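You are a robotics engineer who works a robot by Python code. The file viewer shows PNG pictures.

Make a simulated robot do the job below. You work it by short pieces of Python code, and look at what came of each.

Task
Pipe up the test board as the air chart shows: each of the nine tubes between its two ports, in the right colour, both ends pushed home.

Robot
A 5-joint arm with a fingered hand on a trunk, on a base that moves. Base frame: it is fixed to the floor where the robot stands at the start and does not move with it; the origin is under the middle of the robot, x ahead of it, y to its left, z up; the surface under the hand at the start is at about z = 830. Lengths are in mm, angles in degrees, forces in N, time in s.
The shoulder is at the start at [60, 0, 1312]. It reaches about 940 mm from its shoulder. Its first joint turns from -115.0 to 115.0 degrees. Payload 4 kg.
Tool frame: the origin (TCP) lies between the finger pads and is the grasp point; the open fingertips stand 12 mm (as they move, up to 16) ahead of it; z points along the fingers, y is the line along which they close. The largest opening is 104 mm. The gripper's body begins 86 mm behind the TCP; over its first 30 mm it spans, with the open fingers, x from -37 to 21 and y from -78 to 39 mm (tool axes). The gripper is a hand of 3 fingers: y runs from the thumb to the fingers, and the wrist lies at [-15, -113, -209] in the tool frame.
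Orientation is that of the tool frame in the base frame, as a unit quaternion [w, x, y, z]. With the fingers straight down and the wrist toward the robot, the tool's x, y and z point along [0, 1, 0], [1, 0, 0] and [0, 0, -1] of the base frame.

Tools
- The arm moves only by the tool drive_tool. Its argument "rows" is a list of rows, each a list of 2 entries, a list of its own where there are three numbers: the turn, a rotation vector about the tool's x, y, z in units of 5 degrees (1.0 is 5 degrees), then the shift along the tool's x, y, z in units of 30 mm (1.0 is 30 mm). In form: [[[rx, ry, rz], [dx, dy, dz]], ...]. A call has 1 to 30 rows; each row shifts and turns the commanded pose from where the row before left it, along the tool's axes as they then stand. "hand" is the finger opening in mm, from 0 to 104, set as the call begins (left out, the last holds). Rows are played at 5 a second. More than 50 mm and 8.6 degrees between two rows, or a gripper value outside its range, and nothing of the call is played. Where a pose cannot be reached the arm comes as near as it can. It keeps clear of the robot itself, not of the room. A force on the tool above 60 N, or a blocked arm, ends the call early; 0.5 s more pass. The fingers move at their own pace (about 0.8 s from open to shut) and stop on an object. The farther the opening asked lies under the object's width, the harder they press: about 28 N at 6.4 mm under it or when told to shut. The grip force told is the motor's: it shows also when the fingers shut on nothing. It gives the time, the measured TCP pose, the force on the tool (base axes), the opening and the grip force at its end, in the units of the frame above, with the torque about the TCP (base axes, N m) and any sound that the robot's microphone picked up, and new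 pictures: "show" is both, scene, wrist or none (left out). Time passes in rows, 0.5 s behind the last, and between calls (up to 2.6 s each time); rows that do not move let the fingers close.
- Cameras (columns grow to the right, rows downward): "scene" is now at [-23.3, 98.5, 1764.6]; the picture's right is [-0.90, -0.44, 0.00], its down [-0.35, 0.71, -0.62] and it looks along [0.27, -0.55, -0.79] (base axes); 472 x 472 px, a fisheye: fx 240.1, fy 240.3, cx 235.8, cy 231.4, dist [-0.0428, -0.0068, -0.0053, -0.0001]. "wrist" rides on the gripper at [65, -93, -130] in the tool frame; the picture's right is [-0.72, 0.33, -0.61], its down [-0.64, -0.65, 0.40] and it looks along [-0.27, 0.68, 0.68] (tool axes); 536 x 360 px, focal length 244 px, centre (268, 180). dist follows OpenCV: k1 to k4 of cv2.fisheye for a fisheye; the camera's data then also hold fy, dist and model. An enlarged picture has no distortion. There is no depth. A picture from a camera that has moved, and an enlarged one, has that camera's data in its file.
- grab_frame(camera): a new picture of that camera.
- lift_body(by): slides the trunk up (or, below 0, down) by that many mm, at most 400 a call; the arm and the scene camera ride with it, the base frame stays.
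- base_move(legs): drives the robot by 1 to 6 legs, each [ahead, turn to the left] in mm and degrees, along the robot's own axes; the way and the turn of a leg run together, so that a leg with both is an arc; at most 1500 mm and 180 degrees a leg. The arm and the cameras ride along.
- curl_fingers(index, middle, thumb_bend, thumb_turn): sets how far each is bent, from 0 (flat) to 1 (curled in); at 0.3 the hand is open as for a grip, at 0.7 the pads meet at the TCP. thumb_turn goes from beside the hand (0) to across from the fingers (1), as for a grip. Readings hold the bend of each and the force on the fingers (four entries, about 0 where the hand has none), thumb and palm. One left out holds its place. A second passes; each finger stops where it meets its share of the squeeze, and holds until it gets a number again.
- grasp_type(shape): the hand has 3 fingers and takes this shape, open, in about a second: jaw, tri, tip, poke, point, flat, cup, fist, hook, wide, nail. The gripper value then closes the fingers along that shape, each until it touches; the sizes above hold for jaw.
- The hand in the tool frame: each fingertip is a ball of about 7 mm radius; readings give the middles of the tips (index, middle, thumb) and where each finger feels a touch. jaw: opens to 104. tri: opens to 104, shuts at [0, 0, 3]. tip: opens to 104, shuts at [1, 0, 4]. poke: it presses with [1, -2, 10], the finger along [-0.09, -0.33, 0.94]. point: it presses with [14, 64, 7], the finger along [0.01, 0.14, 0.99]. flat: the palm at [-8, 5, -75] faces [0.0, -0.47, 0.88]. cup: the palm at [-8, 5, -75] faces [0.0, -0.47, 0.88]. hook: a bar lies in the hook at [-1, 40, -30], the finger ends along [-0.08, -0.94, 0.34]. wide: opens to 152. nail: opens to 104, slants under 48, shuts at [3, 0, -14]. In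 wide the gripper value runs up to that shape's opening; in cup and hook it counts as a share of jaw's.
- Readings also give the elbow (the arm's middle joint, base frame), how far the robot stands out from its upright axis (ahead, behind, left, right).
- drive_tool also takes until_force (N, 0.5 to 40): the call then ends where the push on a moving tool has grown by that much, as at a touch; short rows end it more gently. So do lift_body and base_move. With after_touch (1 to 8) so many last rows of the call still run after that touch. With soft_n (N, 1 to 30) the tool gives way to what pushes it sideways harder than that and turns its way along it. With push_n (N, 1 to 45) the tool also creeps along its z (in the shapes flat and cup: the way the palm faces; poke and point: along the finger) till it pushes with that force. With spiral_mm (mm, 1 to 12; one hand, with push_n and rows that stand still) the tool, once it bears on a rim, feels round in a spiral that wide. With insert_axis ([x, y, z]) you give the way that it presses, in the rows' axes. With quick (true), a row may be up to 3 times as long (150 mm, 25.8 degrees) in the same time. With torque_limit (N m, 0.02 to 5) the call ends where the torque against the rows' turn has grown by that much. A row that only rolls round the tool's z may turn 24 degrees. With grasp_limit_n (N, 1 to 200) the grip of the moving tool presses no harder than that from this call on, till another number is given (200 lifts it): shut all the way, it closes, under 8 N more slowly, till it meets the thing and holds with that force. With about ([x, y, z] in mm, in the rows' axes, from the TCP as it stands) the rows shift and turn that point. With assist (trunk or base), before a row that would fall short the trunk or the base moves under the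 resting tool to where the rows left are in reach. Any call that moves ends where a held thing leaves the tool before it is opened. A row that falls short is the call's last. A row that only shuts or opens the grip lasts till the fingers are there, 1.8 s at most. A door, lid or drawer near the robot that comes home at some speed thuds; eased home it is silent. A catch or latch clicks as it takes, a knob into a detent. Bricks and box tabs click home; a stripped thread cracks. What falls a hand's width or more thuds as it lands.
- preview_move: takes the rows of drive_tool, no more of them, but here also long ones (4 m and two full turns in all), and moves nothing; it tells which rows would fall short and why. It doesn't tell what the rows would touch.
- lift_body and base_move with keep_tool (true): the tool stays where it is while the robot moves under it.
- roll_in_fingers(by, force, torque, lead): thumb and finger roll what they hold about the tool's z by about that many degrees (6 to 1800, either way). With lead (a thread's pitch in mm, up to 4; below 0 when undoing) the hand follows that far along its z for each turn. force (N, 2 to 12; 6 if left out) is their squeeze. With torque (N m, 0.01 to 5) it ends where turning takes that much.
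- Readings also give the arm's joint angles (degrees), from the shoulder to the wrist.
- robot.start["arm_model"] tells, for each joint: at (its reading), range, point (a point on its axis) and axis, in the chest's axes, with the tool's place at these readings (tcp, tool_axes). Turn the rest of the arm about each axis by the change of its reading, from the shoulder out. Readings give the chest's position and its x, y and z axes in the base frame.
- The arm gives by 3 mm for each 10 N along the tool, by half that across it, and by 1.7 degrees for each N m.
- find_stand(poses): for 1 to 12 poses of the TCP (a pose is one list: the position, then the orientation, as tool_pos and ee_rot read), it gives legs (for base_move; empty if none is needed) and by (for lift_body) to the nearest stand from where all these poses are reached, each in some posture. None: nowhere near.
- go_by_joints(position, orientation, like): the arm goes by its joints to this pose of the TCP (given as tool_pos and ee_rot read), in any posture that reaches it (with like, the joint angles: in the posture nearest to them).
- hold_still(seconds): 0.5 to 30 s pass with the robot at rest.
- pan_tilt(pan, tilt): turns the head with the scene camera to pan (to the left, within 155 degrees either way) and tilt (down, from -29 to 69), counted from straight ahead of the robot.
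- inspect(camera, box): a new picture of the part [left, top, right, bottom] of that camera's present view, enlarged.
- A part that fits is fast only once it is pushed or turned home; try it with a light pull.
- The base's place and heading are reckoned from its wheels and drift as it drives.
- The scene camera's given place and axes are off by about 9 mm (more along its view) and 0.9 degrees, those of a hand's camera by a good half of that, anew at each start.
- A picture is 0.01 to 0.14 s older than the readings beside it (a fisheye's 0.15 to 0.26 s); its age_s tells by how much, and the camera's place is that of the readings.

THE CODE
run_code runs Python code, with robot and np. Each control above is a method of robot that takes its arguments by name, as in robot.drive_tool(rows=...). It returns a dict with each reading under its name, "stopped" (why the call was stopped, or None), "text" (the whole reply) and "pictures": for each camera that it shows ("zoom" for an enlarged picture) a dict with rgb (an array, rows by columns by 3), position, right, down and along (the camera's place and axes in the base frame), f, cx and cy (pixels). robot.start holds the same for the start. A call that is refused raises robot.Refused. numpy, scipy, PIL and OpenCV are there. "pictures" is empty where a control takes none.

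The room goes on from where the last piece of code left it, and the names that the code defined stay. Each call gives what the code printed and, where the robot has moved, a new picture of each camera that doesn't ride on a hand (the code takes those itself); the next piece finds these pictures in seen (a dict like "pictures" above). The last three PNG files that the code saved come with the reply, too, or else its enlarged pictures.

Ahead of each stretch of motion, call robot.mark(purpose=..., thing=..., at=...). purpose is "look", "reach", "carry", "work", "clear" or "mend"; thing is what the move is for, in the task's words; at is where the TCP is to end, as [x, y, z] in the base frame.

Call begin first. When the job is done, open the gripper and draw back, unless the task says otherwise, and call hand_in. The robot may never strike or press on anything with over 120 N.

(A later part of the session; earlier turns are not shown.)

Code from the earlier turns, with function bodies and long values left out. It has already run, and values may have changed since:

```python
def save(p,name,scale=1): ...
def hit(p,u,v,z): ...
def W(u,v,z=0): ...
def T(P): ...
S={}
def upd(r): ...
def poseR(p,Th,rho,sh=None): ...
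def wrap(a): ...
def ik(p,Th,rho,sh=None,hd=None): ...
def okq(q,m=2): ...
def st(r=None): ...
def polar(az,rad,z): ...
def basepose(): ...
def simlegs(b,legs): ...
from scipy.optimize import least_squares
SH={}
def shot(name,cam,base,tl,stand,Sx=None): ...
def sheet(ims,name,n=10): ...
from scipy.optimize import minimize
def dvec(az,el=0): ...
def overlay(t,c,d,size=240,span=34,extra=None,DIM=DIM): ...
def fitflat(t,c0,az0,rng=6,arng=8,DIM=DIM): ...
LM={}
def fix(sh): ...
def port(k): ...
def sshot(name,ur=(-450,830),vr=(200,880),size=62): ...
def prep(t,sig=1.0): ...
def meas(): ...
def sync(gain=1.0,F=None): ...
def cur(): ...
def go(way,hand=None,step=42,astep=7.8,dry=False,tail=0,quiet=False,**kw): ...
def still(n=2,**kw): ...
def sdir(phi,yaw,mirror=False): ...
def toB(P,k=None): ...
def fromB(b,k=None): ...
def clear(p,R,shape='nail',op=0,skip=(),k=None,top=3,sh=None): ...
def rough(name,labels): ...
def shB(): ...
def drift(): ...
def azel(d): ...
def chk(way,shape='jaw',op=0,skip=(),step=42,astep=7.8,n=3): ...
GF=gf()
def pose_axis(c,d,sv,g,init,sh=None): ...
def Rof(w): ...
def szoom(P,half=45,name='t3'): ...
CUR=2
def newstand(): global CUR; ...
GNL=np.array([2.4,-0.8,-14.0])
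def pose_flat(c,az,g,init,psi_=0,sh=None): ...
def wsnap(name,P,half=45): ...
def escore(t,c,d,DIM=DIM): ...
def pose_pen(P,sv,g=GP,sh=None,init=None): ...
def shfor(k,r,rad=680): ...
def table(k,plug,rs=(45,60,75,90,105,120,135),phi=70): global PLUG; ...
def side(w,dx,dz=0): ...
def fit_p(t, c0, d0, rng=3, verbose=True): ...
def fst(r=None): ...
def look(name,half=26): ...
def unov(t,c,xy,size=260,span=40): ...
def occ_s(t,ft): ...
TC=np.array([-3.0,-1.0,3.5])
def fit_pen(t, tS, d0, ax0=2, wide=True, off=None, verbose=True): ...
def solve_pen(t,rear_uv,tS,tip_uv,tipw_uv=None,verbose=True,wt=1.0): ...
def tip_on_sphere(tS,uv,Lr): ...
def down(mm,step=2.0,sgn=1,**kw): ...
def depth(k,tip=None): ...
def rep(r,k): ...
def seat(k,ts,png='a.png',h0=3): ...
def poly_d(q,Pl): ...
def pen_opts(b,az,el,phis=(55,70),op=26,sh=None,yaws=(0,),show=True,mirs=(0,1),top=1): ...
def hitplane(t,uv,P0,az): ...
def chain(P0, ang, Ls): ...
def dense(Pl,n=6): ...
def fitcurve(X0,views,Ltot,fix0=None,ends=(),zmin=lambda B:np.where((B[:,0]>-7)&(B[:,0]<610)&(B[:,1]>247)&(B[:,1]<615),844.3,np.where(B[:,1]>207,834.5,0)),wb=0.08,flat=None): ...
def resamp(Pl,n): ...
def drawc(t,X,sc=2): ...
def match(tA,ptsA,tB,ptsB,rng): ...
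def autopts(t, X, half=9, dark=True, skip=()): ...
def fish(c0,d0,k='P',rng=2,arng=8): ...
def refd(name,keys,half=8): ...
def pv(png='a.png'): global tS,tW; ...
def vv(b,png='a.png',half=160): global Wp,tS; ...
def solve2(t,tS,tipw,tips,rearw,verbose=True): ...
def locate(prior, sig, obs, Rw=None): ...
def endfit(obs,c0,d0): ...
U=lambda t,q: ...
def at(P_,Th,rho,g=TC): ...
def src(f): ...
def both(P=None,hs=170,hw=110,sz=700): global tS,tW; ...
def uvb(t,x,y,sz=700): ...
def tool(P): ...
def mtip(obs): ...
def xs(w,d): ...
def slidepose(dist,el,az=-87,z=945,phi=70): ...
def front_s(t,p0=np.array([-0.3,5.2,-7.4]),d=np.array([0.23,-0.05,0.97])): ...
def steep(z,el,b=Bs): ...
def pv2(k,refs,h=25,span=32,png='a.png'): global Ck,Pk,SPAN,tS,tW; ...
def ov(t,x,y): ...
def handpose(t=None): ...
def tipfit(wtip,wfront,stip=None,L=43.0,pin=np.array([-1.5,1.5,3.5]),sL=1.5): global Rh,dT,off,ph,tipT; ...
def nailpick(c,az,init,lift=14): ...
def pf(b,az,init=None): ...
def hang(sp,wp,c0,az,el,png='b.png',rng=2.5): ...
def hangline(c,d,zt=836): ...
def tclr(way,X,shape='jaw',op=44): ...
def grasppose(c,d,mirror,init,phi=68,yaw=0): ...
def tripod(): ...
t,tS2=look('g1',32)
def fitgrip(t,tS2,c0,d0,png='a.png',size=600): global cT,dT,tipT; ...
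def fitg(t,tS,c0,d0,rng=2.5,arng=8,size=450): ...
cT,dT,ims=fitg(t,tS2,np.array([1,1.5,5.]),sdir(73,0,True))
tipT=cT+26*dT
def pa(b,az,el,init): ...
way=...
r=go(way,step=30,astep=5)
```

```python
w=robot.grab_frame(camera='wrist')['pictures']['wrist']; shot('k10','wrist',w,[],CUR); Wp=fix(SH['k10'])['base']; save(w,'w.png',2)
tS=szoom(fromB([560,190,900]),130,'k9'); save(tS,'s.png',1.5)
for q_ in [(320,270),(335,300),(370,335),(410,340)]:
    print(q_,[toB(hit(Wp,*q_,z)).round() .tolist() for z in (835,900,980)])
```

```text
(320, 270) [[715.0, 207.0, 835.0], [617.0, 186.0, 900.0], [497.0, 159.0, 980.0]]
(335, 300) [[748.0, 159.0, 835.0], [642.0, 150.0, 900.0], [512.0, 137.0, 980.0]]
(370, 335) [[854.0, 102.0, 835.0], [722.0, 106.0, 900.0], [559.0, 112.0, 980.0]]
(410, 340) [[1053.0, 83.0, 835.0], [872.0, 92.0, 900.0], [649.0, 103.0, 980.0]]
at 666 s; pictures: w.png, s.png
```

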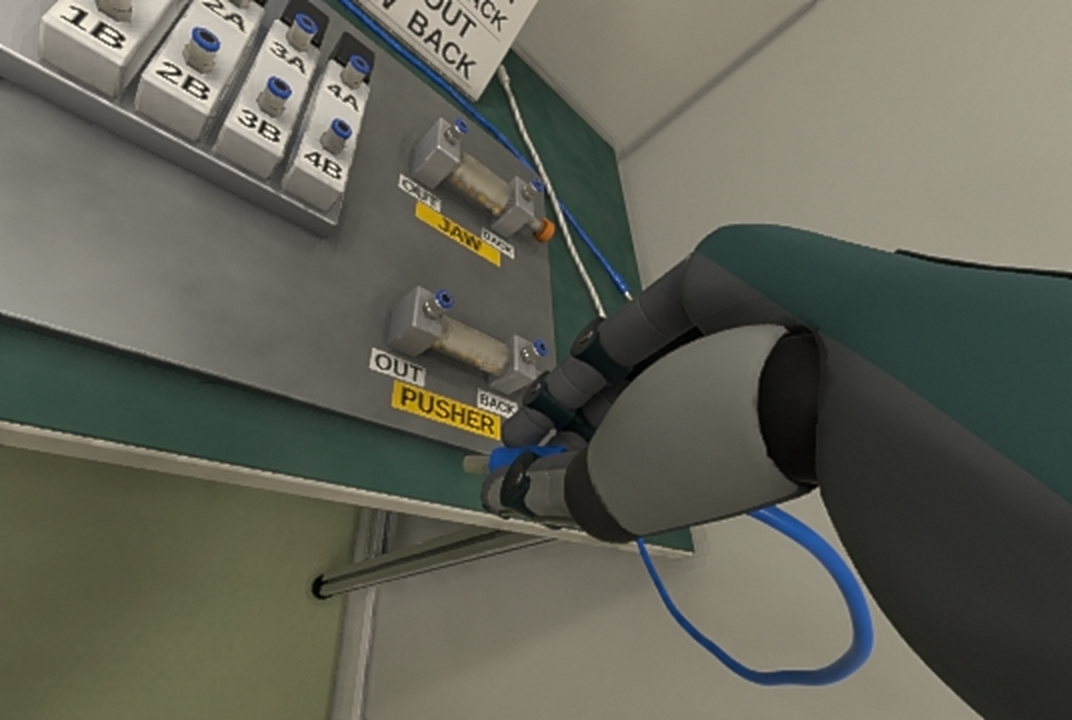

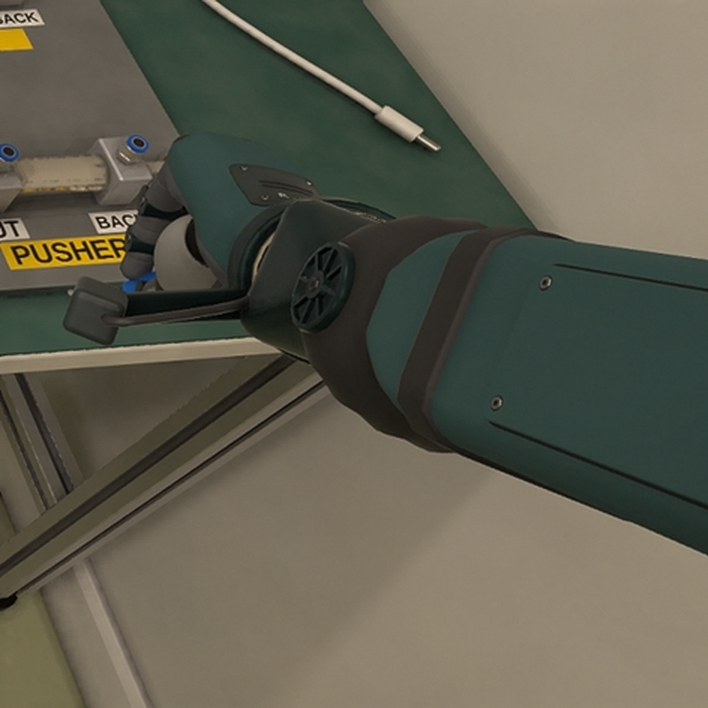

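```python
way=[pa([415,180,1080],135,-75,(135,-7)),pa([340,225,1175],130,-74,(135,-7))]
for w in way: print(toB(w[0]).round(),np.round(w[1:]),ik(*w).round())
r=go(way,step=25,astep=5,tail=2); fst(r)
w=robot.grab_frame(camera='wrist')['pictures']['wrist']; shot('k10','wrist',w,[],CUR); Wp=fix(SH['k10'])['base']; save(w,'w.png',1.5)
tS=szoom(fromB([450,150,1000]),220,'k9'); save(tS,'s.png',1.5)
```

```text
[ 414.  179. 1081.] [138.  -8.] [-13.  -8. 133.  13.  -8.]
[ 339.  224. 1176.] [133.  -9.] [-25. -14. 124.  23.  -9.]
t 668.8 uvz [ 352.6  223.2 1177. ] Th 132.8 rho -8.8 off -0.02 F [-0.2 -0.1  0. ] gap 5.7 grip 8.4 sh [ 211. -198. 1111.] hd 45.5 q [-24.5 -14.5 124.2  23.1  -8.9] None
  err [-0.6 -0.8  0.6] 0.09 deg ff [6.5 2.4 0.1 0.1 7.8 0. ] [[3.3, 3.7, 4.7], [-7.8, 2.4, 2.2], [1.6, -7.5, 4.7]]
t 668.8 bend [0.69, 0.7, 0.7, 1.0] tips [[5.1, 8.2, 3.3], [-10.9, 6.5, 4.3], [0.7, -12.3, 4.9]] ff [6.5, 2.4, 7.8, 0.0] gap 5.7 grip 8.4 ([[3.3, 3.7, 4.7], [-7.8, 2.4, 2.2], [1.6, -7.5, 4.7]], None)
at 670 s; pictures: scene, w.png, s.png
```

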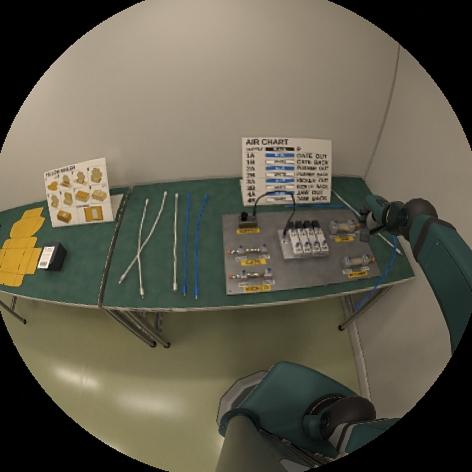

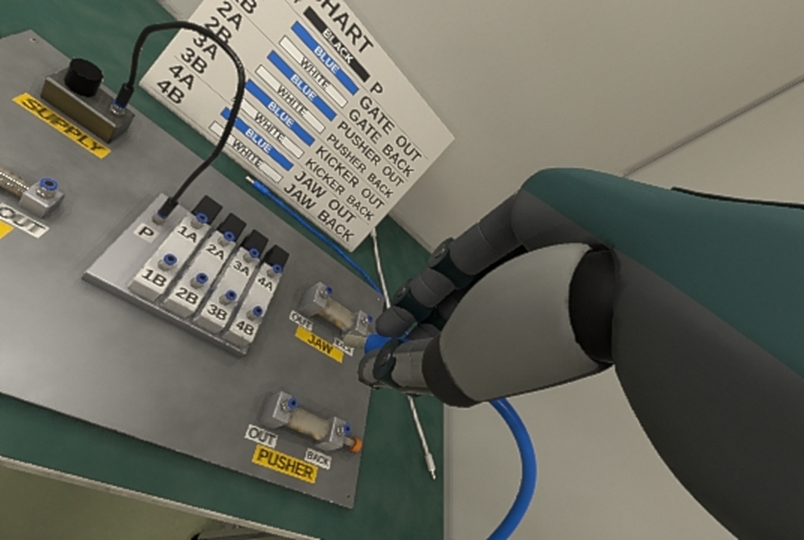

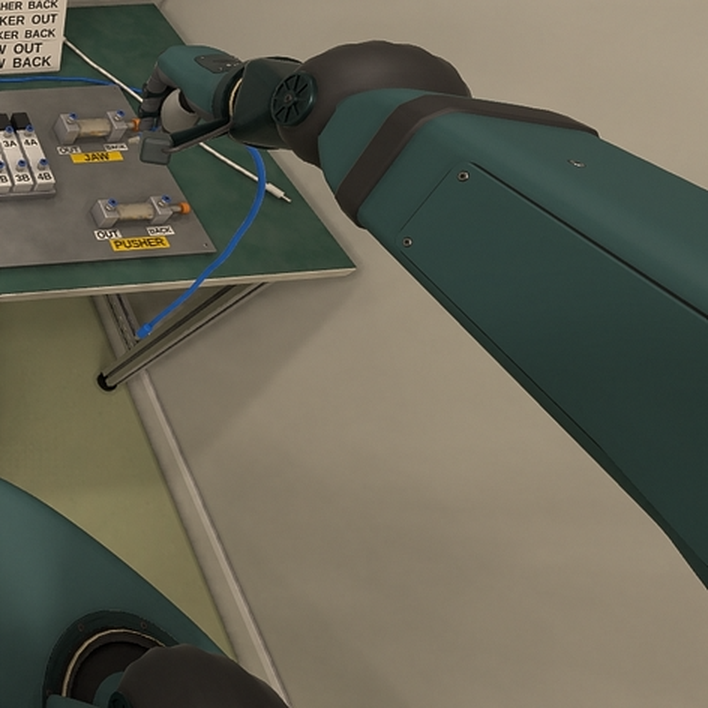

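```python
print([toB(hit(tS,145/1.5,331/1.5,z)).round().tolist() for z in (800,830,860,890)])
t,tS2=look('g1',32); c_,d_,ims=fitg(t,tS2,cT,dT); sheet(ims,'a.png',2)
```

```text
[[468.0, 147.0, 800.0], [450.0, 138.0, 830.0], [432.0, 128.0, 860.0], [413.0, 119.0, 890.0]]
c [-4.  -0.8 -3.4] d [ 0.14 -0.02  0.99] tip [-0.4 -1.2 22.3] shift [0.5 0.5] dist [12.2 10.9 11.8] along [7.8 6.6 9.1] sc 0.97
at 674 s; pictures: a.png
```

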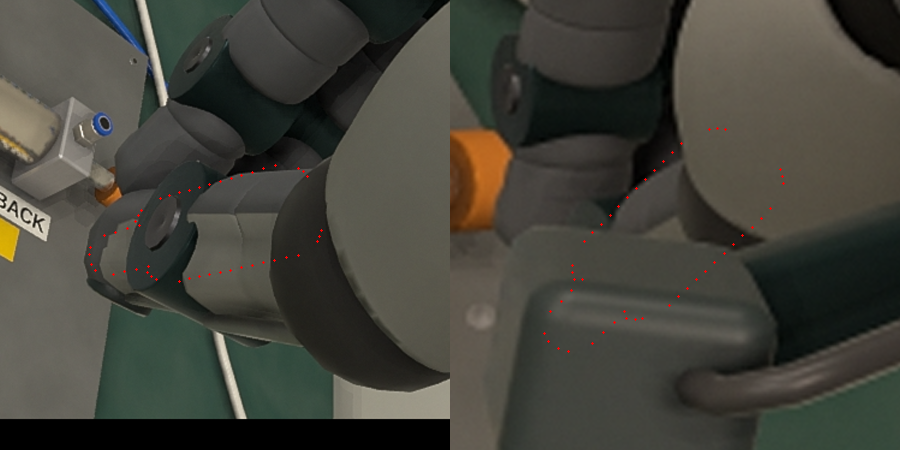

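```python
r=upd(robot.hold_still(seconds=0.5)); fst(r); print(r['text'][-300:])
r=robot.grab_frame(camera='scene'); save(r['pictures']['scene'],'s.png',2)
w=robot.grab_frame(camera='wrist')['pictures']['wrist']; save(w,'w.png',1.5)
```

```text
t 674.6 bend [0.71, 0.7, 0.7, 1.0] tips [[5.1, 2.7, 2.1], [-10.9, 6.5, 4.3], [1.0, -7.3, 4.4]] ff [0.1, 0.0, 0.0, 0.1] gap 0.1 grip 0.0 ('', None)
, -74.7, 1445.8]
trunk travel left (down, up): [-623.0, 367.0]
robot x, y, heading: [-287.1, -53.5, -68.8]
stands out: [506.0, 286.0, 326.0, 326.0]
chest position: [-289.4, -54.8, 1110.6]
chest axes: [[0.3634, -0.9316, 0.0], [0.9316, 0.3634, -0.0001], [0.0001, 0.0, 1.0]]
head pan, tilt: [37.9, 50.0]
at 675 s; pictures: scene, s.png, w.png
```

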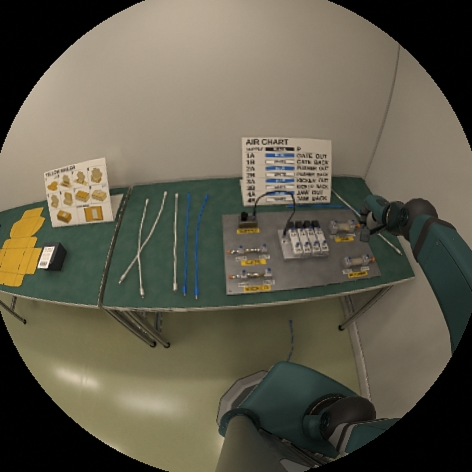

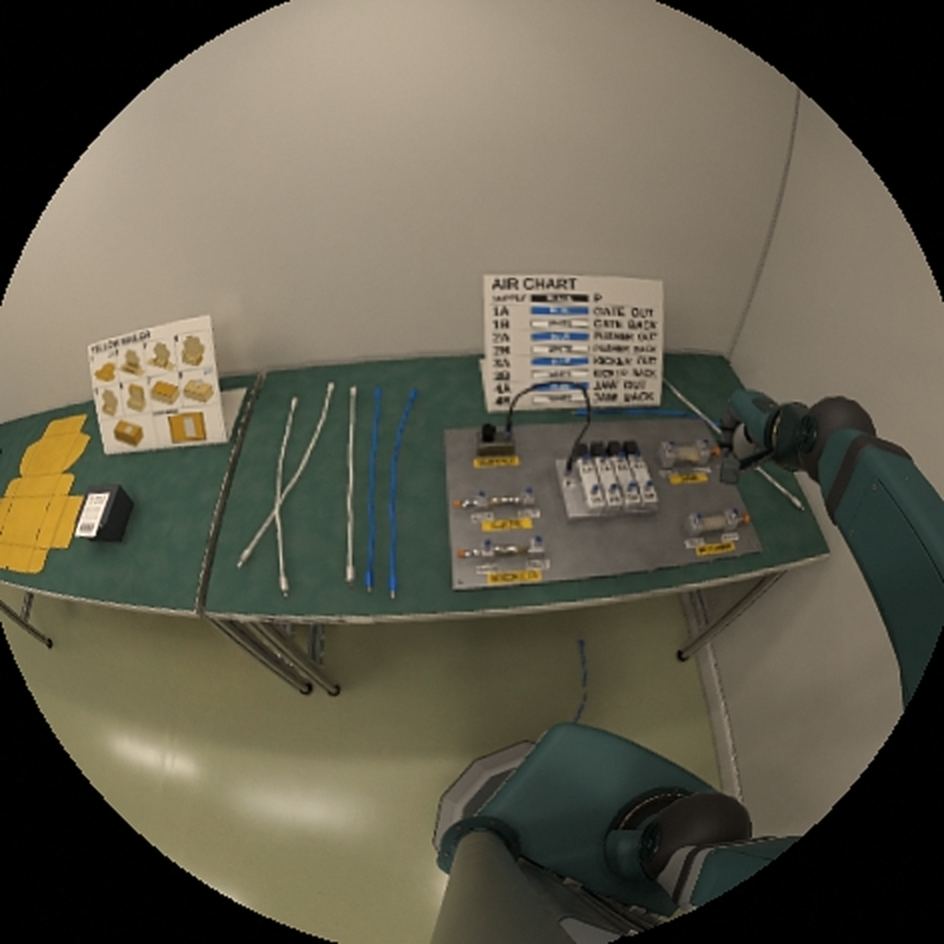

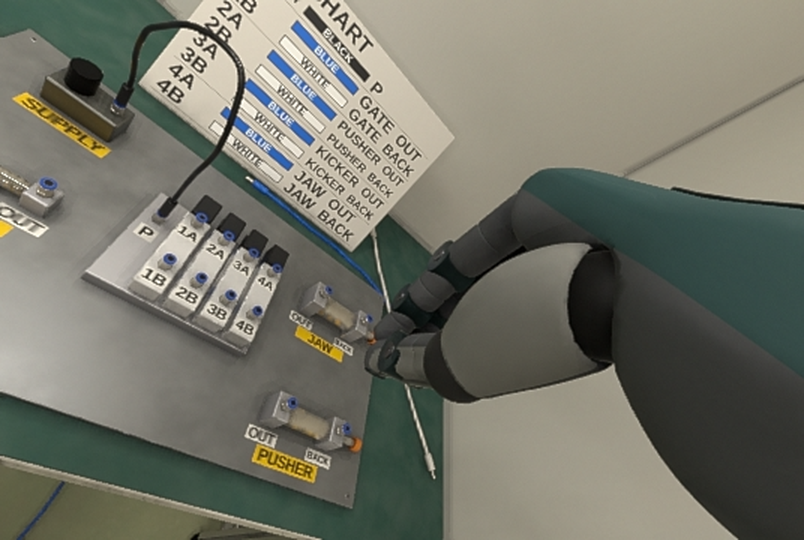

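```python
tS=szoom(fromB([450,200,3]),350,'k9'); save(tS,'s.png',1.5)
b=fix(SH['k9'])['base']
for q_ in [(290.5,320),(292,345),(289,360)]: print(toB(hit(b,*q_,5)).round())
print(toB(np.r_[S['robot x, y, heading'][:2],0]).round(),toB(b['position']).round())
```

```text
[413. 391.   5.]
[394. 207.   5.]
[358. 105.   5.]
[ 165. -245.    0.] [  -6.  -94. 1577.]
at 675 s; pictures: s.png
```

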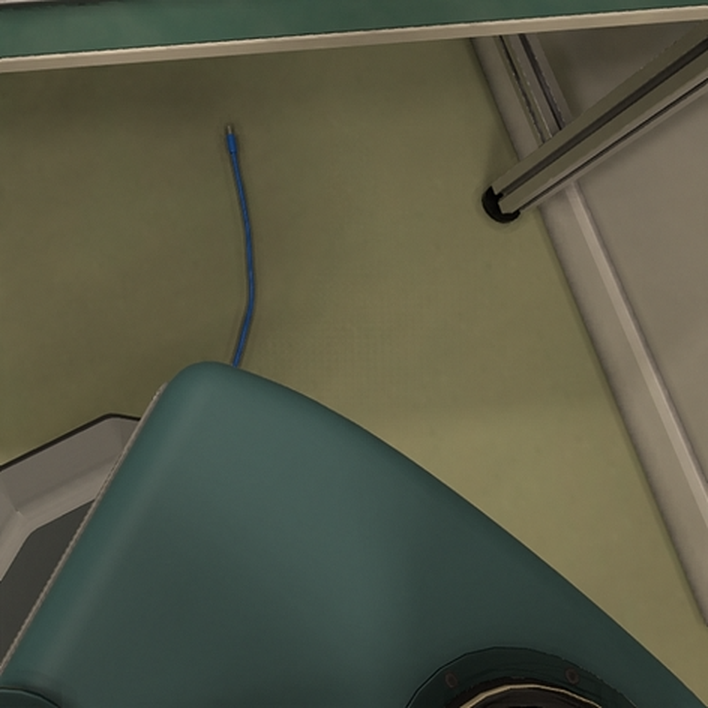

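```python
b0=basepose(); legs=[[-90,0],[0,-62],[-370,0]]; print(b0,simlegs(b0,legs))
robot.mark(purpose='mend',thing='blue tube on the floor',at=[float(x) for x in fromB([320,-60,20])])
r=go([(polar(58,500,1080),143,0)],hand=40)
r=upd(robot.base_move(legs=legs)); print(r['stopped'],basepose()); newstand()
r=robot.grab_frame(camera='scene'); save(r['pictures']['scene'],'s.png',2)
```

```text
[ 166.90584766 -239.64786254   45.5       ] [-250.93928803 -198.75472542  -16.5       ]
t 676.1 uvz [ 475.5  224.  1078.3] Th 143.0 rho 0.2 off -0.31 F [ 0.3 -0.5  0.1] gap 39.5 grip 0.0 sh [ 211. -199. 1111.] hd 45.5 q [-1.050e+01  4.900e+00  1.174e+02  2.090e+01  1.000e-01] None
  err [ 0.  -1.6 -1.7] 0.29 deg ff [0.  0.  0.  0.1 0.  0. ] 
None [-240.18249612 -198.52742521  -17.9       ]
at 682 s; pictures: scene, s.png
```

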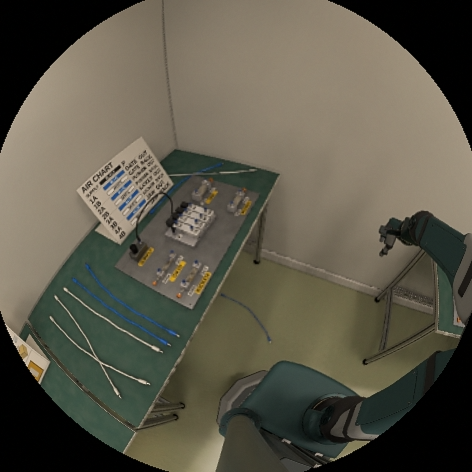

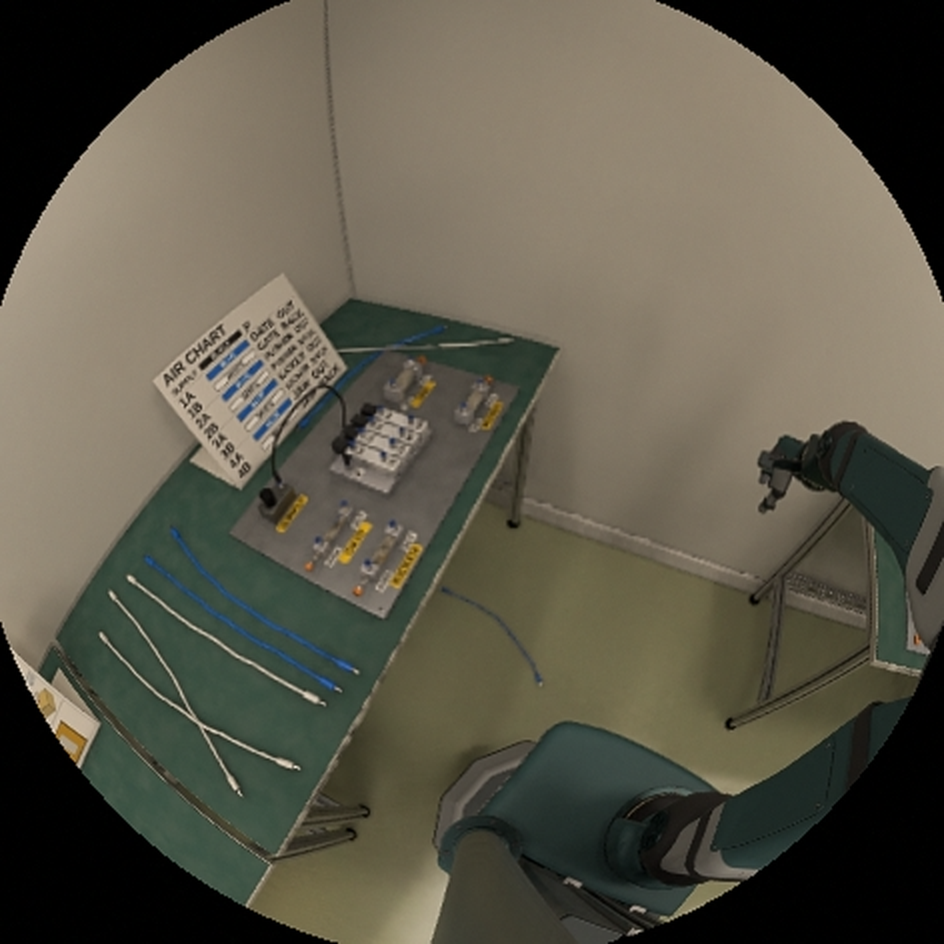

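```python
print([k for k in LM if k.endswith('0')], CUR)
sh=sshot('r7',ur=(0,620),vr=(240,620))
labs=[k[:-1] for k in LM if k.endswith('0')]
rough('r7',labs); print(shB(),drift())
b=fix(SH['r7'])['base']; c0=hit(b,269.5,338.5,6); print(toB(c0))
tS=szoom(c0,70,'k9'); save(tS,'s.png',1.2)
c1,az1,sc=fitflat(tS,c0,-130,rng=12,arng=24); print(toB(c1),az1,sc); sheet([overlay(tS,c1,dvec(az1),400,50)],'a.png',1)
print(azel(c1-S['sh'])[0],np.linalg.norm((c1-S['sh'])[:2]))
```

```text
['lS0', 'lG0', 'lK0', 'lJ0', 'lP0'] 7
rough [-1.07 14.71  2.18] res 1.0
[-198.4499359  -237.66106633 1109.77605   ] 3.74630524796183
[241.30590477 -42.71061462   6.        ]
[235.88447104 -42.96232477   6.        ] -142.41105696033378 1.1888813939517933
20.398919359952824 475.97686605649477
at 682 s; pictures: s.png, a.png
```

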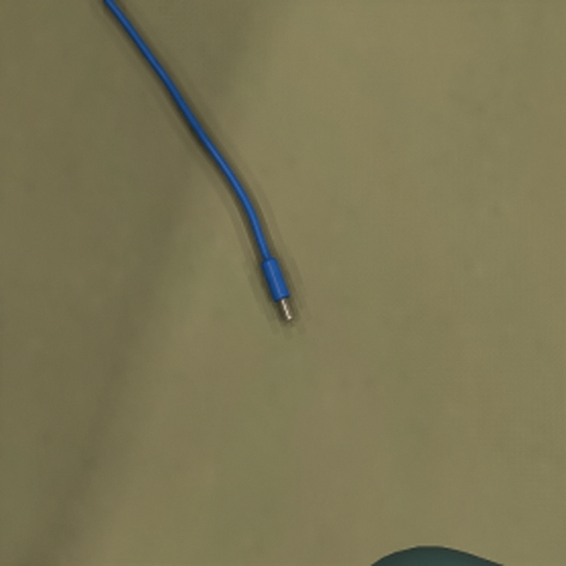

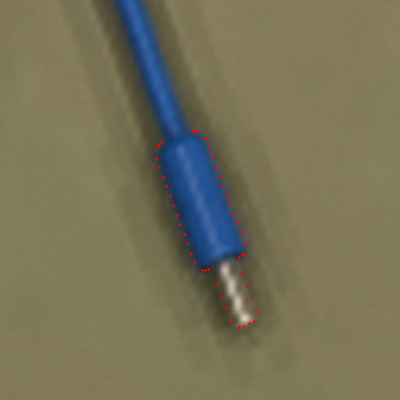

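```python
shL=S['sh']-[0,0,400]
def forkw(P_,az,Th=180,sh=None):
    def f(x):
        R=poseR(x[1:],Th,x[0],sh)[0]; xa=T(R[:,0]); return np.r_[wrap(np.degrees(np.arctan2(xa[1],xa[0]))-(az+270)),x[1:]+R@GF-P_]
    x=least_squares(f,np.r_[0,P_]).x; return x[1:],Th,x[0]
F0=c1-dvec(az1)*24; F0[2]=8.5
dr=[(F0,az1),(F0+dvec(az1+5)*45,az1+14),(F0+W(-52,-95),-105),(F0+W(-55,-190),-80),(F0+W(-25,-290),-72)]
for P_,a in dr:
    w=forkw(P_,a,180,shL); print(toB(P_).round(),round(a),np.round(w[1:]),ik(*w,sh=shL).round(),azel(P_-shL)[0].round(),np.linalg.norm((P_-shL)[:2]).round())
r=upd(robot.lift_body(by=-400)); sync(); st(r)
w=forkw(F0,az1); way=[(polar(8,490,350),165,0),(w[0]+[0,0,55],w[1],w[2])]
r=go(way,hand=104)
tW=wsnap('f1',c1,70); c2,az2,sc=fitflat(tW,c1,az1,rng=12,arng=12); print(T(c2-c1).round(1),az2,sc); sheet([overlay(tW,c2,dvec(az2),600,70)],'a.png',1)
```

```text
[254. -27.   8.] -142 [180. -18.] [-37. 103.  54.  23. -18.] 21.0 499.0
[223. -60.   8.] -128 [180. -34.] [-35. 100.  65.  15. -34.] 19.0 457.0
[ 208. -125.    8.] -105 [180. -65.] [-28.  98.  72.  10. -65.] 12.0 422.0
[ 211. -220.    8.] -80 [ 180. -102.] [ -16.   98.   73.    9. -102.] -1.0 410.0
[ 248. -318.    8.] -72 [ 180. -122.] [  -4.  101.   61.   18. -122.] -14.0 454.0
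t 687.3 uvz [ 314.1 -266.8  678.2] Th 143.1 rho 0.0 off -0.07 F [-0.2 -0.4 -0.2] gap 39.5 grip 0.2 sh [-183. -219.  714.] hd -17.8 q [-1.040e+01  5.100e+00  1.175e+02  2.050e+01 -1.000e-01] None
t 691.0 uvz [243.9 -63.1 100.6] Th 180.2 rho -17.8 off -0.09 F [-0.7 -0.2 -0.6] gap 95.6 grip 0.2 sh [-183. -219.  714.] hd -17.8 q [-37.2  93.2  67.   19.9 -18. ] None
  err [-0.1 -0.  -1.1] 0.17 deg ff [0.  0.1 0.1 0.  0.  0.1] 
[-2.3 -0.3  0. ] -142.86795249569542 1.243409369856021
at 692 s; pictures: scene, a.png
```

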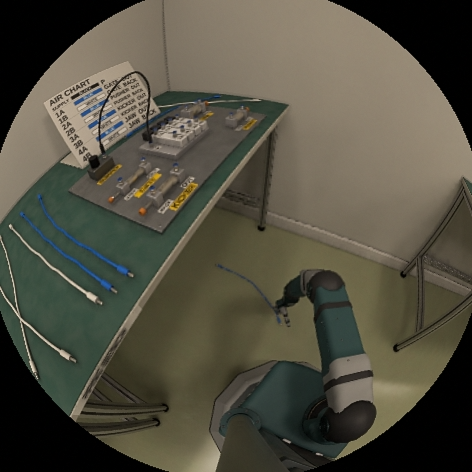

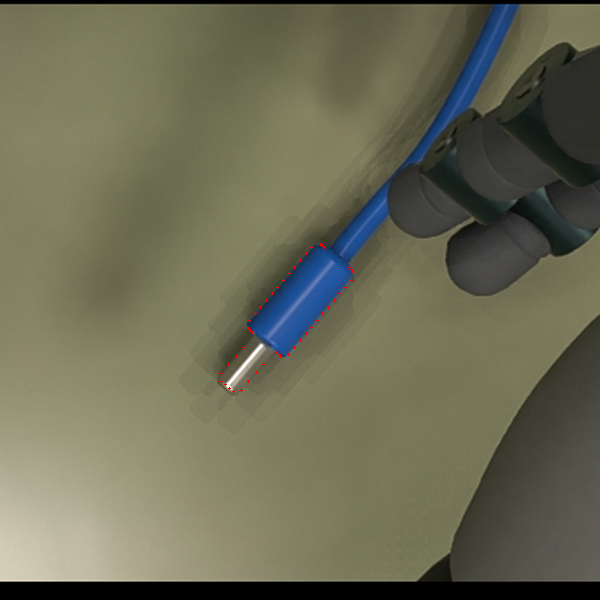

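```python
F0=c2-dvec(az2)*24; F0[2]=8.0
w=forkw(F0,az2); r=go([(w[0]+[0,0,8],w[1],w[2])],step=20,quiet=True); r=go([w],step=3,until_force=3)
zf=(meas()[0]+meas()[1]@GF)[2]; print('fork z',zf)
dr=[(F0+dvec(az2+5)*45,az2+14),(F0+W(-52,-95),-105),(F0+W(-55,-190),-82),(F0+W(-30,-285),-76)]
zz=8.0 if not r['stopped'] else zf+1.2
way=[forkw(np.r_[P_[:2],zz],a) for P_,a in dr]
r=go(way,step=20,astep=6)
w0=cur(); Fe=meas()[0]+meas()[1]@GF
both(Fe,hs=120,hw=110,sz=600)
```

```text
t 696.8 uvz [243.  -62.3  47.4] Th 179.5 rho -17.2 off -0.03 F [ 0.2 -0.3  3.2] gap 95.1 grip 0.0 sh [-183. -219.  714.] hd -17.8 q [-37.2 103.4  54.5  21.5 -17.4] None
  err [1.9 0.7 1.5] 0.61 deg ff [0.1 0.1 0.  0.  0.  0. ] 
fork z 9.970930971782018
t 701.2 uvz [ 258.1 -368.1   46.7] Th 180.2 rho -118.1 off -0.04 F [0.5 0.8 0. ] gap 96.0 grip 0.1 sh [-183. -219.  714.] hd -17.8 q [  -3.7  100.9   62.6   16.8 -118.1] None
  err [ 0.8 -0.5  1. ] 0.28 deg ff [0.7 0.  0.  0.1 0.  0.1] [[0.9, 50.8, 8.2], None, None]
at 703 s; pictures: scene, a.png
```

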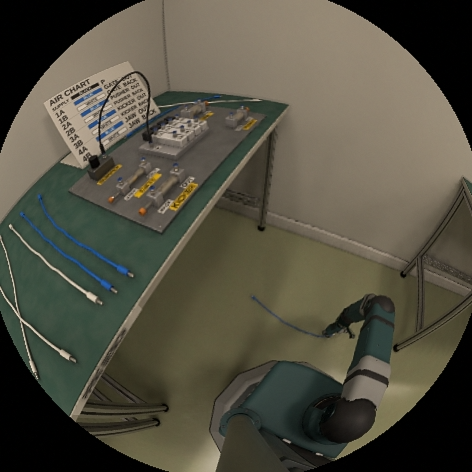

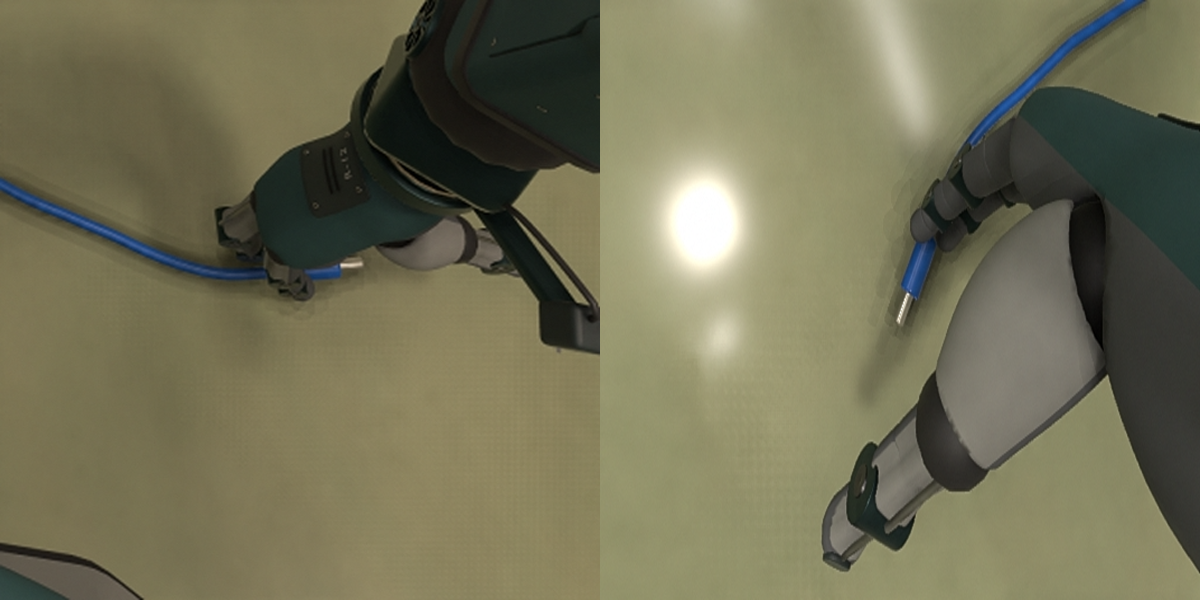

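```python
w0=cur(); cE=Fe+dvec(-72)*19; cE[2]=6
wF=pose_flat(cE,-78,GNL,(143,-30)); print(np.round(wF[1:]),ik(*wF).round())
way=[(w0[0]-dvec(-76)*6+[0,0,12],w0[1],w0[2]),(w0[0]+[0,0,45],172,-100),(wF[0]+[0,0,85],wF[1],wF[2])]
r=go(way,step=30); r=upd(robot.grasp_type(shape='nail'))
tS=szoom(cE,60,'f2'); c1,az1,sc=fitflat(tS,cE,-72,rng=12,arng=16); print(toB(c1).round(1),az1,sc,'radial',azel(c1-S['sh'])[0])
tW=wsnap('f1',c1,60); c2,az2,sc=fitflat(tW,c1,az1,rng=6,arng=8); print(T(c2-c1).round(1),az2,sc)
sheet([overlay(tS,c1,dvec(az1),500,60),overlay(tW,c2,dvec(az2),500,60)],'a.png',2)
```

```text
[137. -35.] [ -2. 113.  69. -44. -35.]
t 709.0 uvz [ 255.8 -347.9   77.4] Th 137.5 rho -34.9 off -0.24 F [-0.9  0.7 -0.5] gap 96.1 grip 0.0 sh [-183. -219.  714.] hd -17.8 q [ -2.2  97.1  89.7 -49.4 -35.1] None
  err [-1.1  0.5 -0.6] 0.29 deg ff [0.1 0.  0.1 0.1 0.  0.1] 
[ 248.1 -329.4    6. ] -71.97706359924618 1.010260869493154 radial -15.323755354266074
[-0.9 -0.   0. ] -71.96229190203482 1.1817383741850171
at 710 s; pictures: scene, a.png
```

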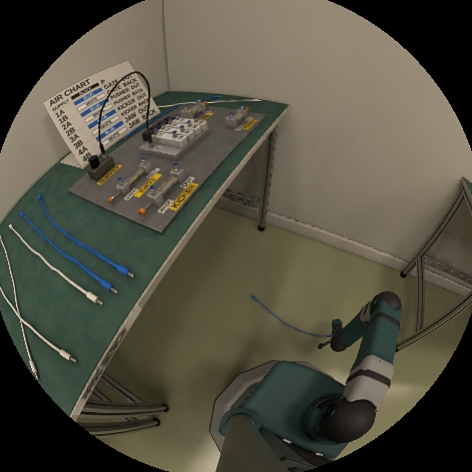

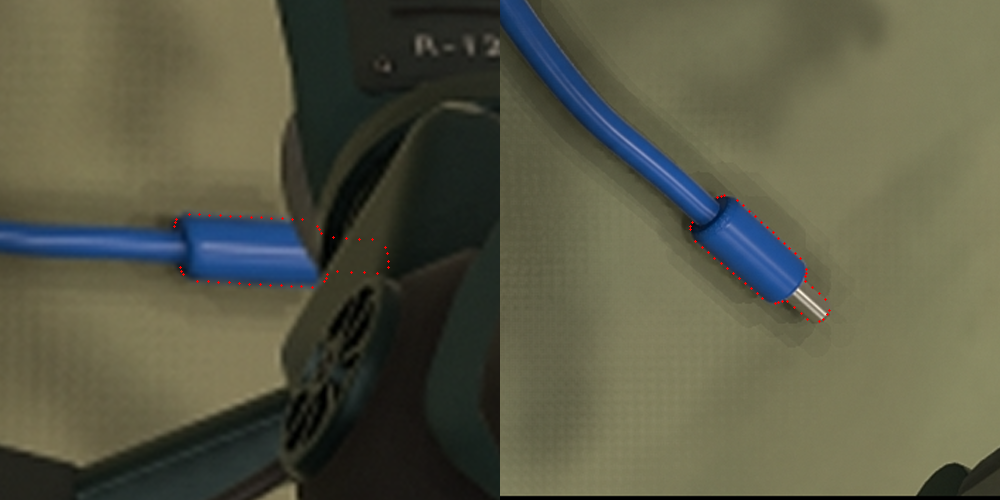

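```python
shU=S['sh']+[0,0,400]
def pol(az,rad,z,sh): return np.array([sh[0],sh[1],0])+W(rad*np.cos(np.radians(az)),rad*np.sin(np.radians(az)),z)
up=[(pol(-13,450,70,shL),133,-12),(pol(-5,520,260,shL),120,40),(pol(12,560,560,shL),110,78)]
for w in up: print(np.round(w[1:]),ik(*w).round(),np.round(azel(Rof(w)[:,0])))
over=[(pol(45,520,960,shU),110,78),(fromB([-50,245,960]),112,76),(fromB([-58,400,940]),118,70),(fromB([-58,492,905]),128,60)]
for w in over: R_=poseR(*w,sh=shU)[0]; print(toB(w[0]).round(),ik(*w,sh=shU).round(),[np.round(azel(R_[:,i])) for i in range(3)],clear(w[0],R_,'nail',12,top=2))
```

```text
[133 -12] [ -4. 101.  89. -57. -12.] [84. -9.]
[120  40] [ -9.  78. 111. -69.  40.] [59. 34.]
[110  78] [-26.  34. 133. -58.  78.] [40. 67.]
[146. 153. 960.] [-59.  32. 140. -63.  78.] [array([73., 67.]), array([-11.,  -3.]), array([ 81., -23.])] [('index-table', 144.2), ('thumb-board', 157.8)]
[-50. 245. 960.] [-83.  30. 143. -61.  76.] [array([99., 64.]), array([14., -3.]), array([105., -26.])] [('index-kicker', 111.4), ('index-KB', 114.1)]
[-58. 400. 940.] [-88.  40. 112. -35.  70.] [array([108.,  56.]), array([22., -2.]), array([114., -34.])] [('index-gate', 81.3), ('index-GB', 87.2)]
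[-58. 492. 905.] [-90.  53.  85. -10.  60.] [array([116.,  43.]), array([29., -3.]), array([122., -47.])] [('middle-gate', 72.1), ('index-board', 73.9)]
at 710 s; pictures: none, as the robot has not moved
```

```python
up=[(pol(-14,455,80,shL),133,-42),(pol(-6,520,270,shL),118,-62),(pol(12,560,560,shL),108,-78)]
over=[(pol(45,525,960,shU),108,-78),(fromB([-45,260,960]),110,-76),(fromB([-55,400,940]),115,-72),(fromB([-55,490,905]),122,-66)]
for w in up: print(ik(*w).round(),np.round(azel(Rof(w)[:,0])))
for w in over: R_=poseR(*w,sh=shU)[0]; print(toB(w[0]).round(),ik(*w,sh=shU).round(),clear(w[0],R_,'nail',12,top=2)); assert okq(ik(*w,sh=shU))
robot.mark(purpose='mend',thing='blue tube from the floor',at=[float(x) for x in over[-1][0]])
wF=nailpick(c2,-78,wF[1:],lift=10)
assert S['finger_gap']>3
r=go(up,step=48,astep=8); fst(r)
if not r['stopped']:
    r=upd(robot.lift_body(by=400)); sync(); fst(r)
if not r['stopped']:
    r=go(over,step=48,astep=8); fst(r)
if not r['stopped']:
    r=still(2,hand=50,grasp_limit_n=200)
vv([-40,330,830],'c.png',300)
```

```text
[ -5.  99.  91. -57. -42.] [109. -29.]
[-15.  75. 113. -70. -62.] [128. -51.]
[-33.  31. 133. -56. -78.] [161. -68.]
[149. 156. 960.] [-66.  29. 139. -60. -78.] [('index-table', 125.2), ('index-board', 128.8)]
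[-45. 260. 960.] [-90.  27. 139. -57. -76.] [('index-kicker', 113.2), ('thumb-board', 121.3)]
[-55. 400. 940.] [-94.  39. 111. -36. -72.] [('thumb-gate', 91.4), ('thumb-kicker', 94.1)]
[-55. 490. 905.] [-95.  52.  86. -16. -66.] [('thumb-gate', 65.2), ('index-table', 71.7)]
press [ 1.2 -1.   1.3] [ 0.3 -0.   0.1]
t 715.2 bend [0.75, 1.0, 0.5, 1.0] tips [[4.9, 8.8, -13.4], [-9.3, -2.2, -57.8], [3.1, -13.1, -15.8]] ff [8.6, 0.0, 6.1, 0.0] gap 7.0 grip 7.1 ([[2.9, 5.1, -9.0], None, [3.4, -7.2, -13.7]], None)
[ 0.1 -0.2  3.1]
t 716.1 bend [0.75, 0.99, 0.5, 1.0] tips [[2.8, 8.9, -14.1], [-9.5, -2.9, -55.6], [3.3, -14.0, -15.4]] ff [2.6, 0.0, 2.6, 0.1] gap 7.2 grip 3.6 ([[0.9, 4.7, -10.2], None, [2.3, -7.4, -14.2]], None)
[-0.4  0.1  0.8] None
t 719.6 uvz [ 363.8 -101.5  561.4] Th 107.7 rho -77.8 off -0.28 F [-0.1 -0.2 -0.1] gap 5.4 grip 3.0 sh [-183. -219.  714.] hd -17.8 q [-32.9  31.  132.9 -56.1 -78. ] None
  err [ 0.4 -0.2  1.6] 0.27 deg ff [2.7 0.  0.  0.1 2.7 0. ] [[1.5, 3.7, -7.9], None, [2.7, -7.5, -9.1]]
t 719.6 bend [0.75, 0.97, 0.5, 1.0] tips [[2.6, 9.2, -12.2], [-9.1, -2.6, -53.7], [3.3, -14.0, -15.4]] ff [2.7, 0.0, 2.7, 0.0] gap 5.4 grip 3.0 ([[1.5, 3.7, -7.9], None, [2.7, -7.5, -9.1]], None)
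t 725.3 bend [0.75, 0.97, 0.5, 1.0] tips [[3.8, 9.2, -13.4], [-9.1, -2.6, -53.7], [3.3, -14.0, -15.4]] ff [1.7, 0.0, 1.8, 0.0] gap 5.4 grip 3.4 ([[0.0, 3.0, -9.5], None, [0.2, -6.7, -10.4]], None)
t 729.6 uvz [  1.3 430.2 936.1] Th 116.8 rho -70.8 off -0.01 F [-0.4  0.1  0.9] gap 0.0 grip 5.5 sh [-185. -221. 1111.] hd -17.8 q [-94.2  41.4 105.4 -29.9 -70.7] stopped in row 18: the held thing left the tool; the commanded pose is now the measured one
  err [ -5.7 -67.9  31.5] 6.87 deg ff [0.  0.  0.1 0.  0.  0.1] 
t 729.6 bend [0.76, 0.93, 0.51, 1.0] tips [[3.7, 5.5, -12.9], [-7.5, -4.4, -48.6], [3.2, -7.2, -14.7]] ff [0.0, 0.0, 0.0, 0.1] gap 0.0 grip 5.5 ('', 'stopped in row 18: the held thing left the tool; the commanded pose is now the measured one')
at 731 s; pictures: scene, c.png
```

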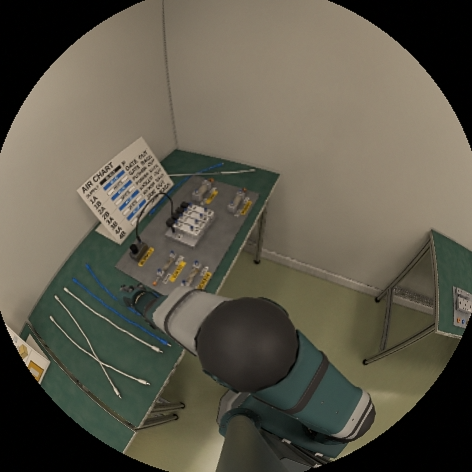

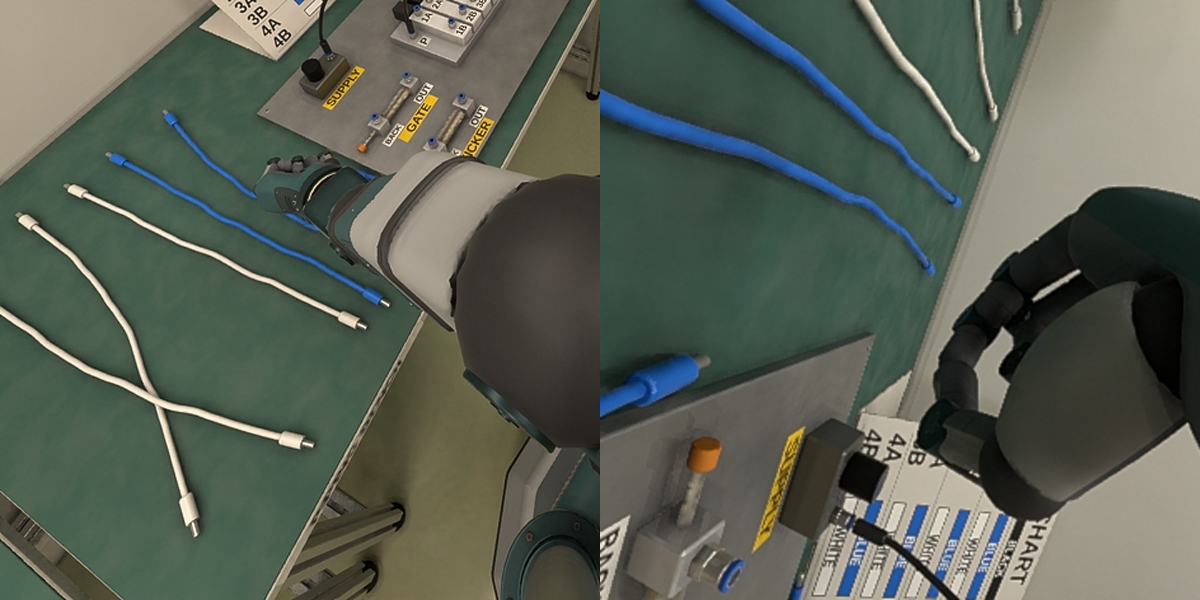

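```python
W1=Wp
vv([-20,250,800],'c.png',300)
print(toB(hit(W1,60+668*0.6-360,378*0.6,838)).round())
r=robot.grab_frame(camera='scene'); save(r['pictures']['scene'],'s.png',2); print(r['text'][:60])
```

```text
[-23. 399. 838.]
taken
at 733 s; pictures: c.png, s.png
```

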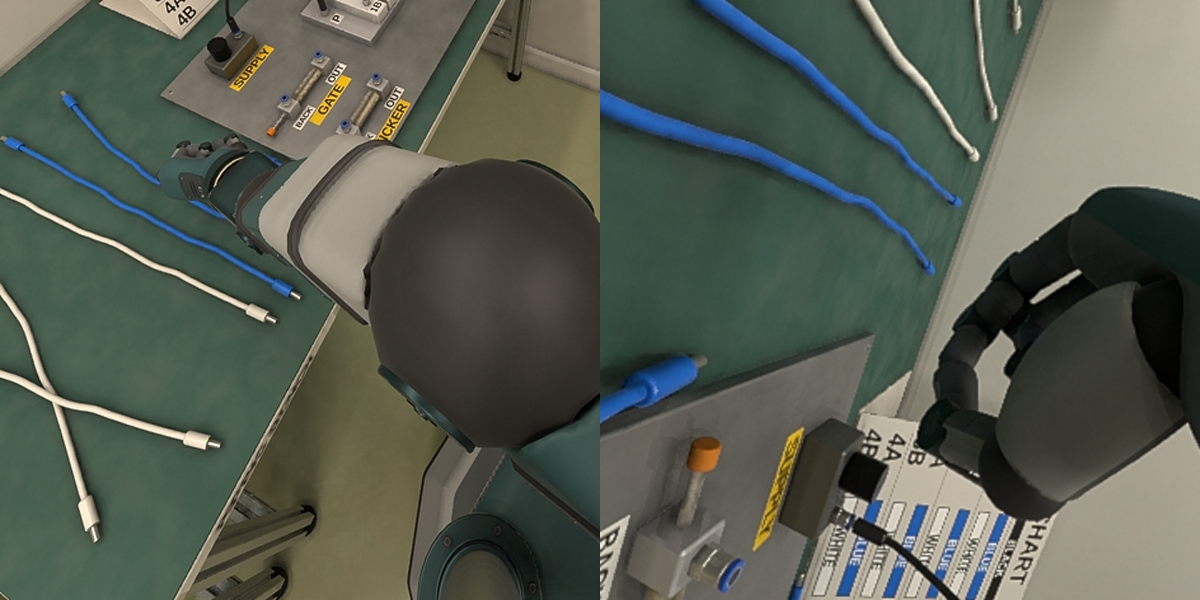

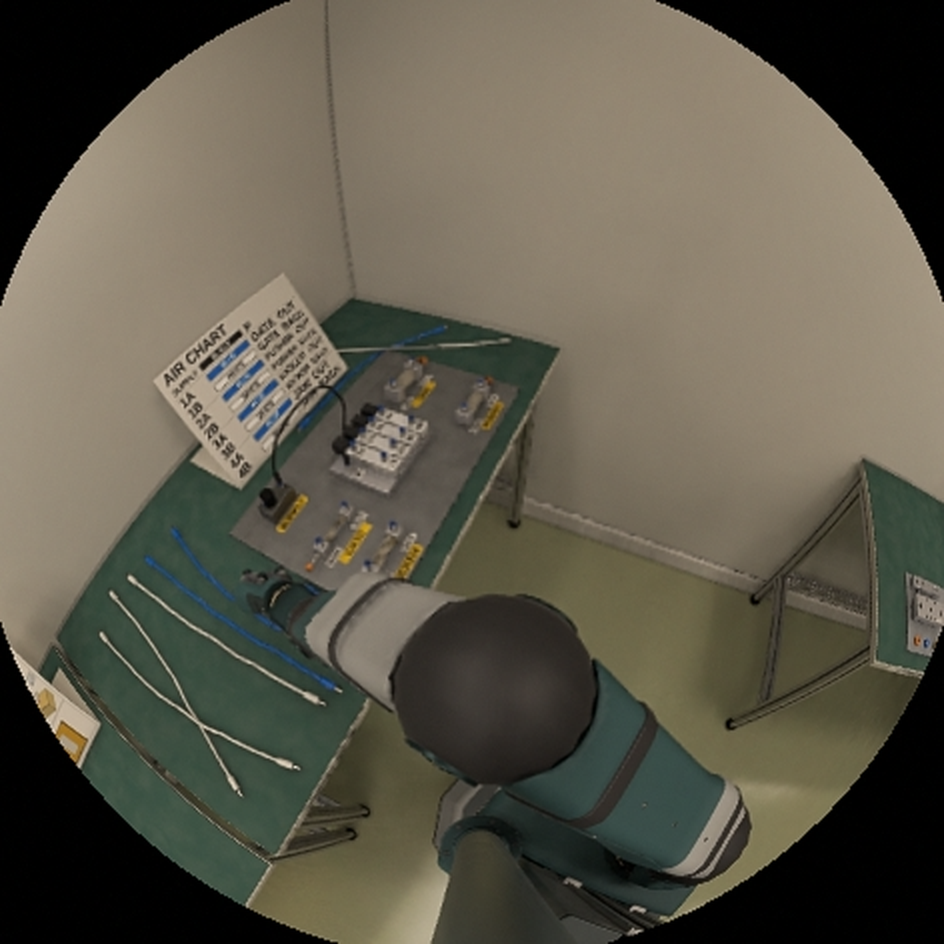

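```python
b=fix(SH['k9'])['base']
for q_,z in [((377,300),0),((365,362),0),((435,331),831),((432,230),831)]: print(toB(hit(b,*q_,z)).round())
def baseB(): c=toB(np.r_[S['robot x, y, heading'][:2],0]); return np.array([c[0],c[1],S['hd']+114.3+drift()])
legs=[[535,8],[0,42]]; print(baseB(),simlegs(baseB(),legs))
robot.mark(purpose='mend',thing='blue tube hanging over the edge',at=[float(x) for x in fromB([-15,110,600])])
r=upd(robot.grasp_type(shape='jaw'))
r=go([(fromB([-40,300,1000]),125,-45),(polar(62,440,1000),143,0)],hand=44,grasp_limit_n=200,step=48,astep=8)
r=upd(robot.base_move(legs=legs)); print(r['stopped']); newstand()
sh=sshot('r8',ur=(0,620),vr=(240,620)); rough('r8',labs); print(shB(),baseB())
tS=szoom(fromB([-20,200,740]),230,'k9'); save(tS,'s.png',1.5)
```

```text
[ 811. -783.    0.]
[ 279. -782.    0.]
[ 214. -723.  831.]
[ 832. -749.  831.]
[-255.73084285 -221.60038976  -14.05369475] [ 270.62620077 -314.92003439   35.94630525]
t 736.4 uvz [ 26.2 172.6 998.9] Th 143.3 rho 0.1 off -0.15 F [ 0.1  0.6 -0.6] gap 44.6 grip 0.0 sh [-182. -218. 1111.] hd -17.8 q [-77.5   4.7 133.1   5.4   0. ] None
  err [ 2.8  2.1 -0.9] 0.32 deg ff [0.  0.  0.1 0.  0.  0.1] 
None
miss lK None
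rough [ -8.17 -10.66  -0.8 ] res 0.4
[ 315.86883783 -278.3256106  1111.29402   ] [ 266.02875223 -311.22848239   35.84637343]
at 741 s; pictures: scene, s.png
```

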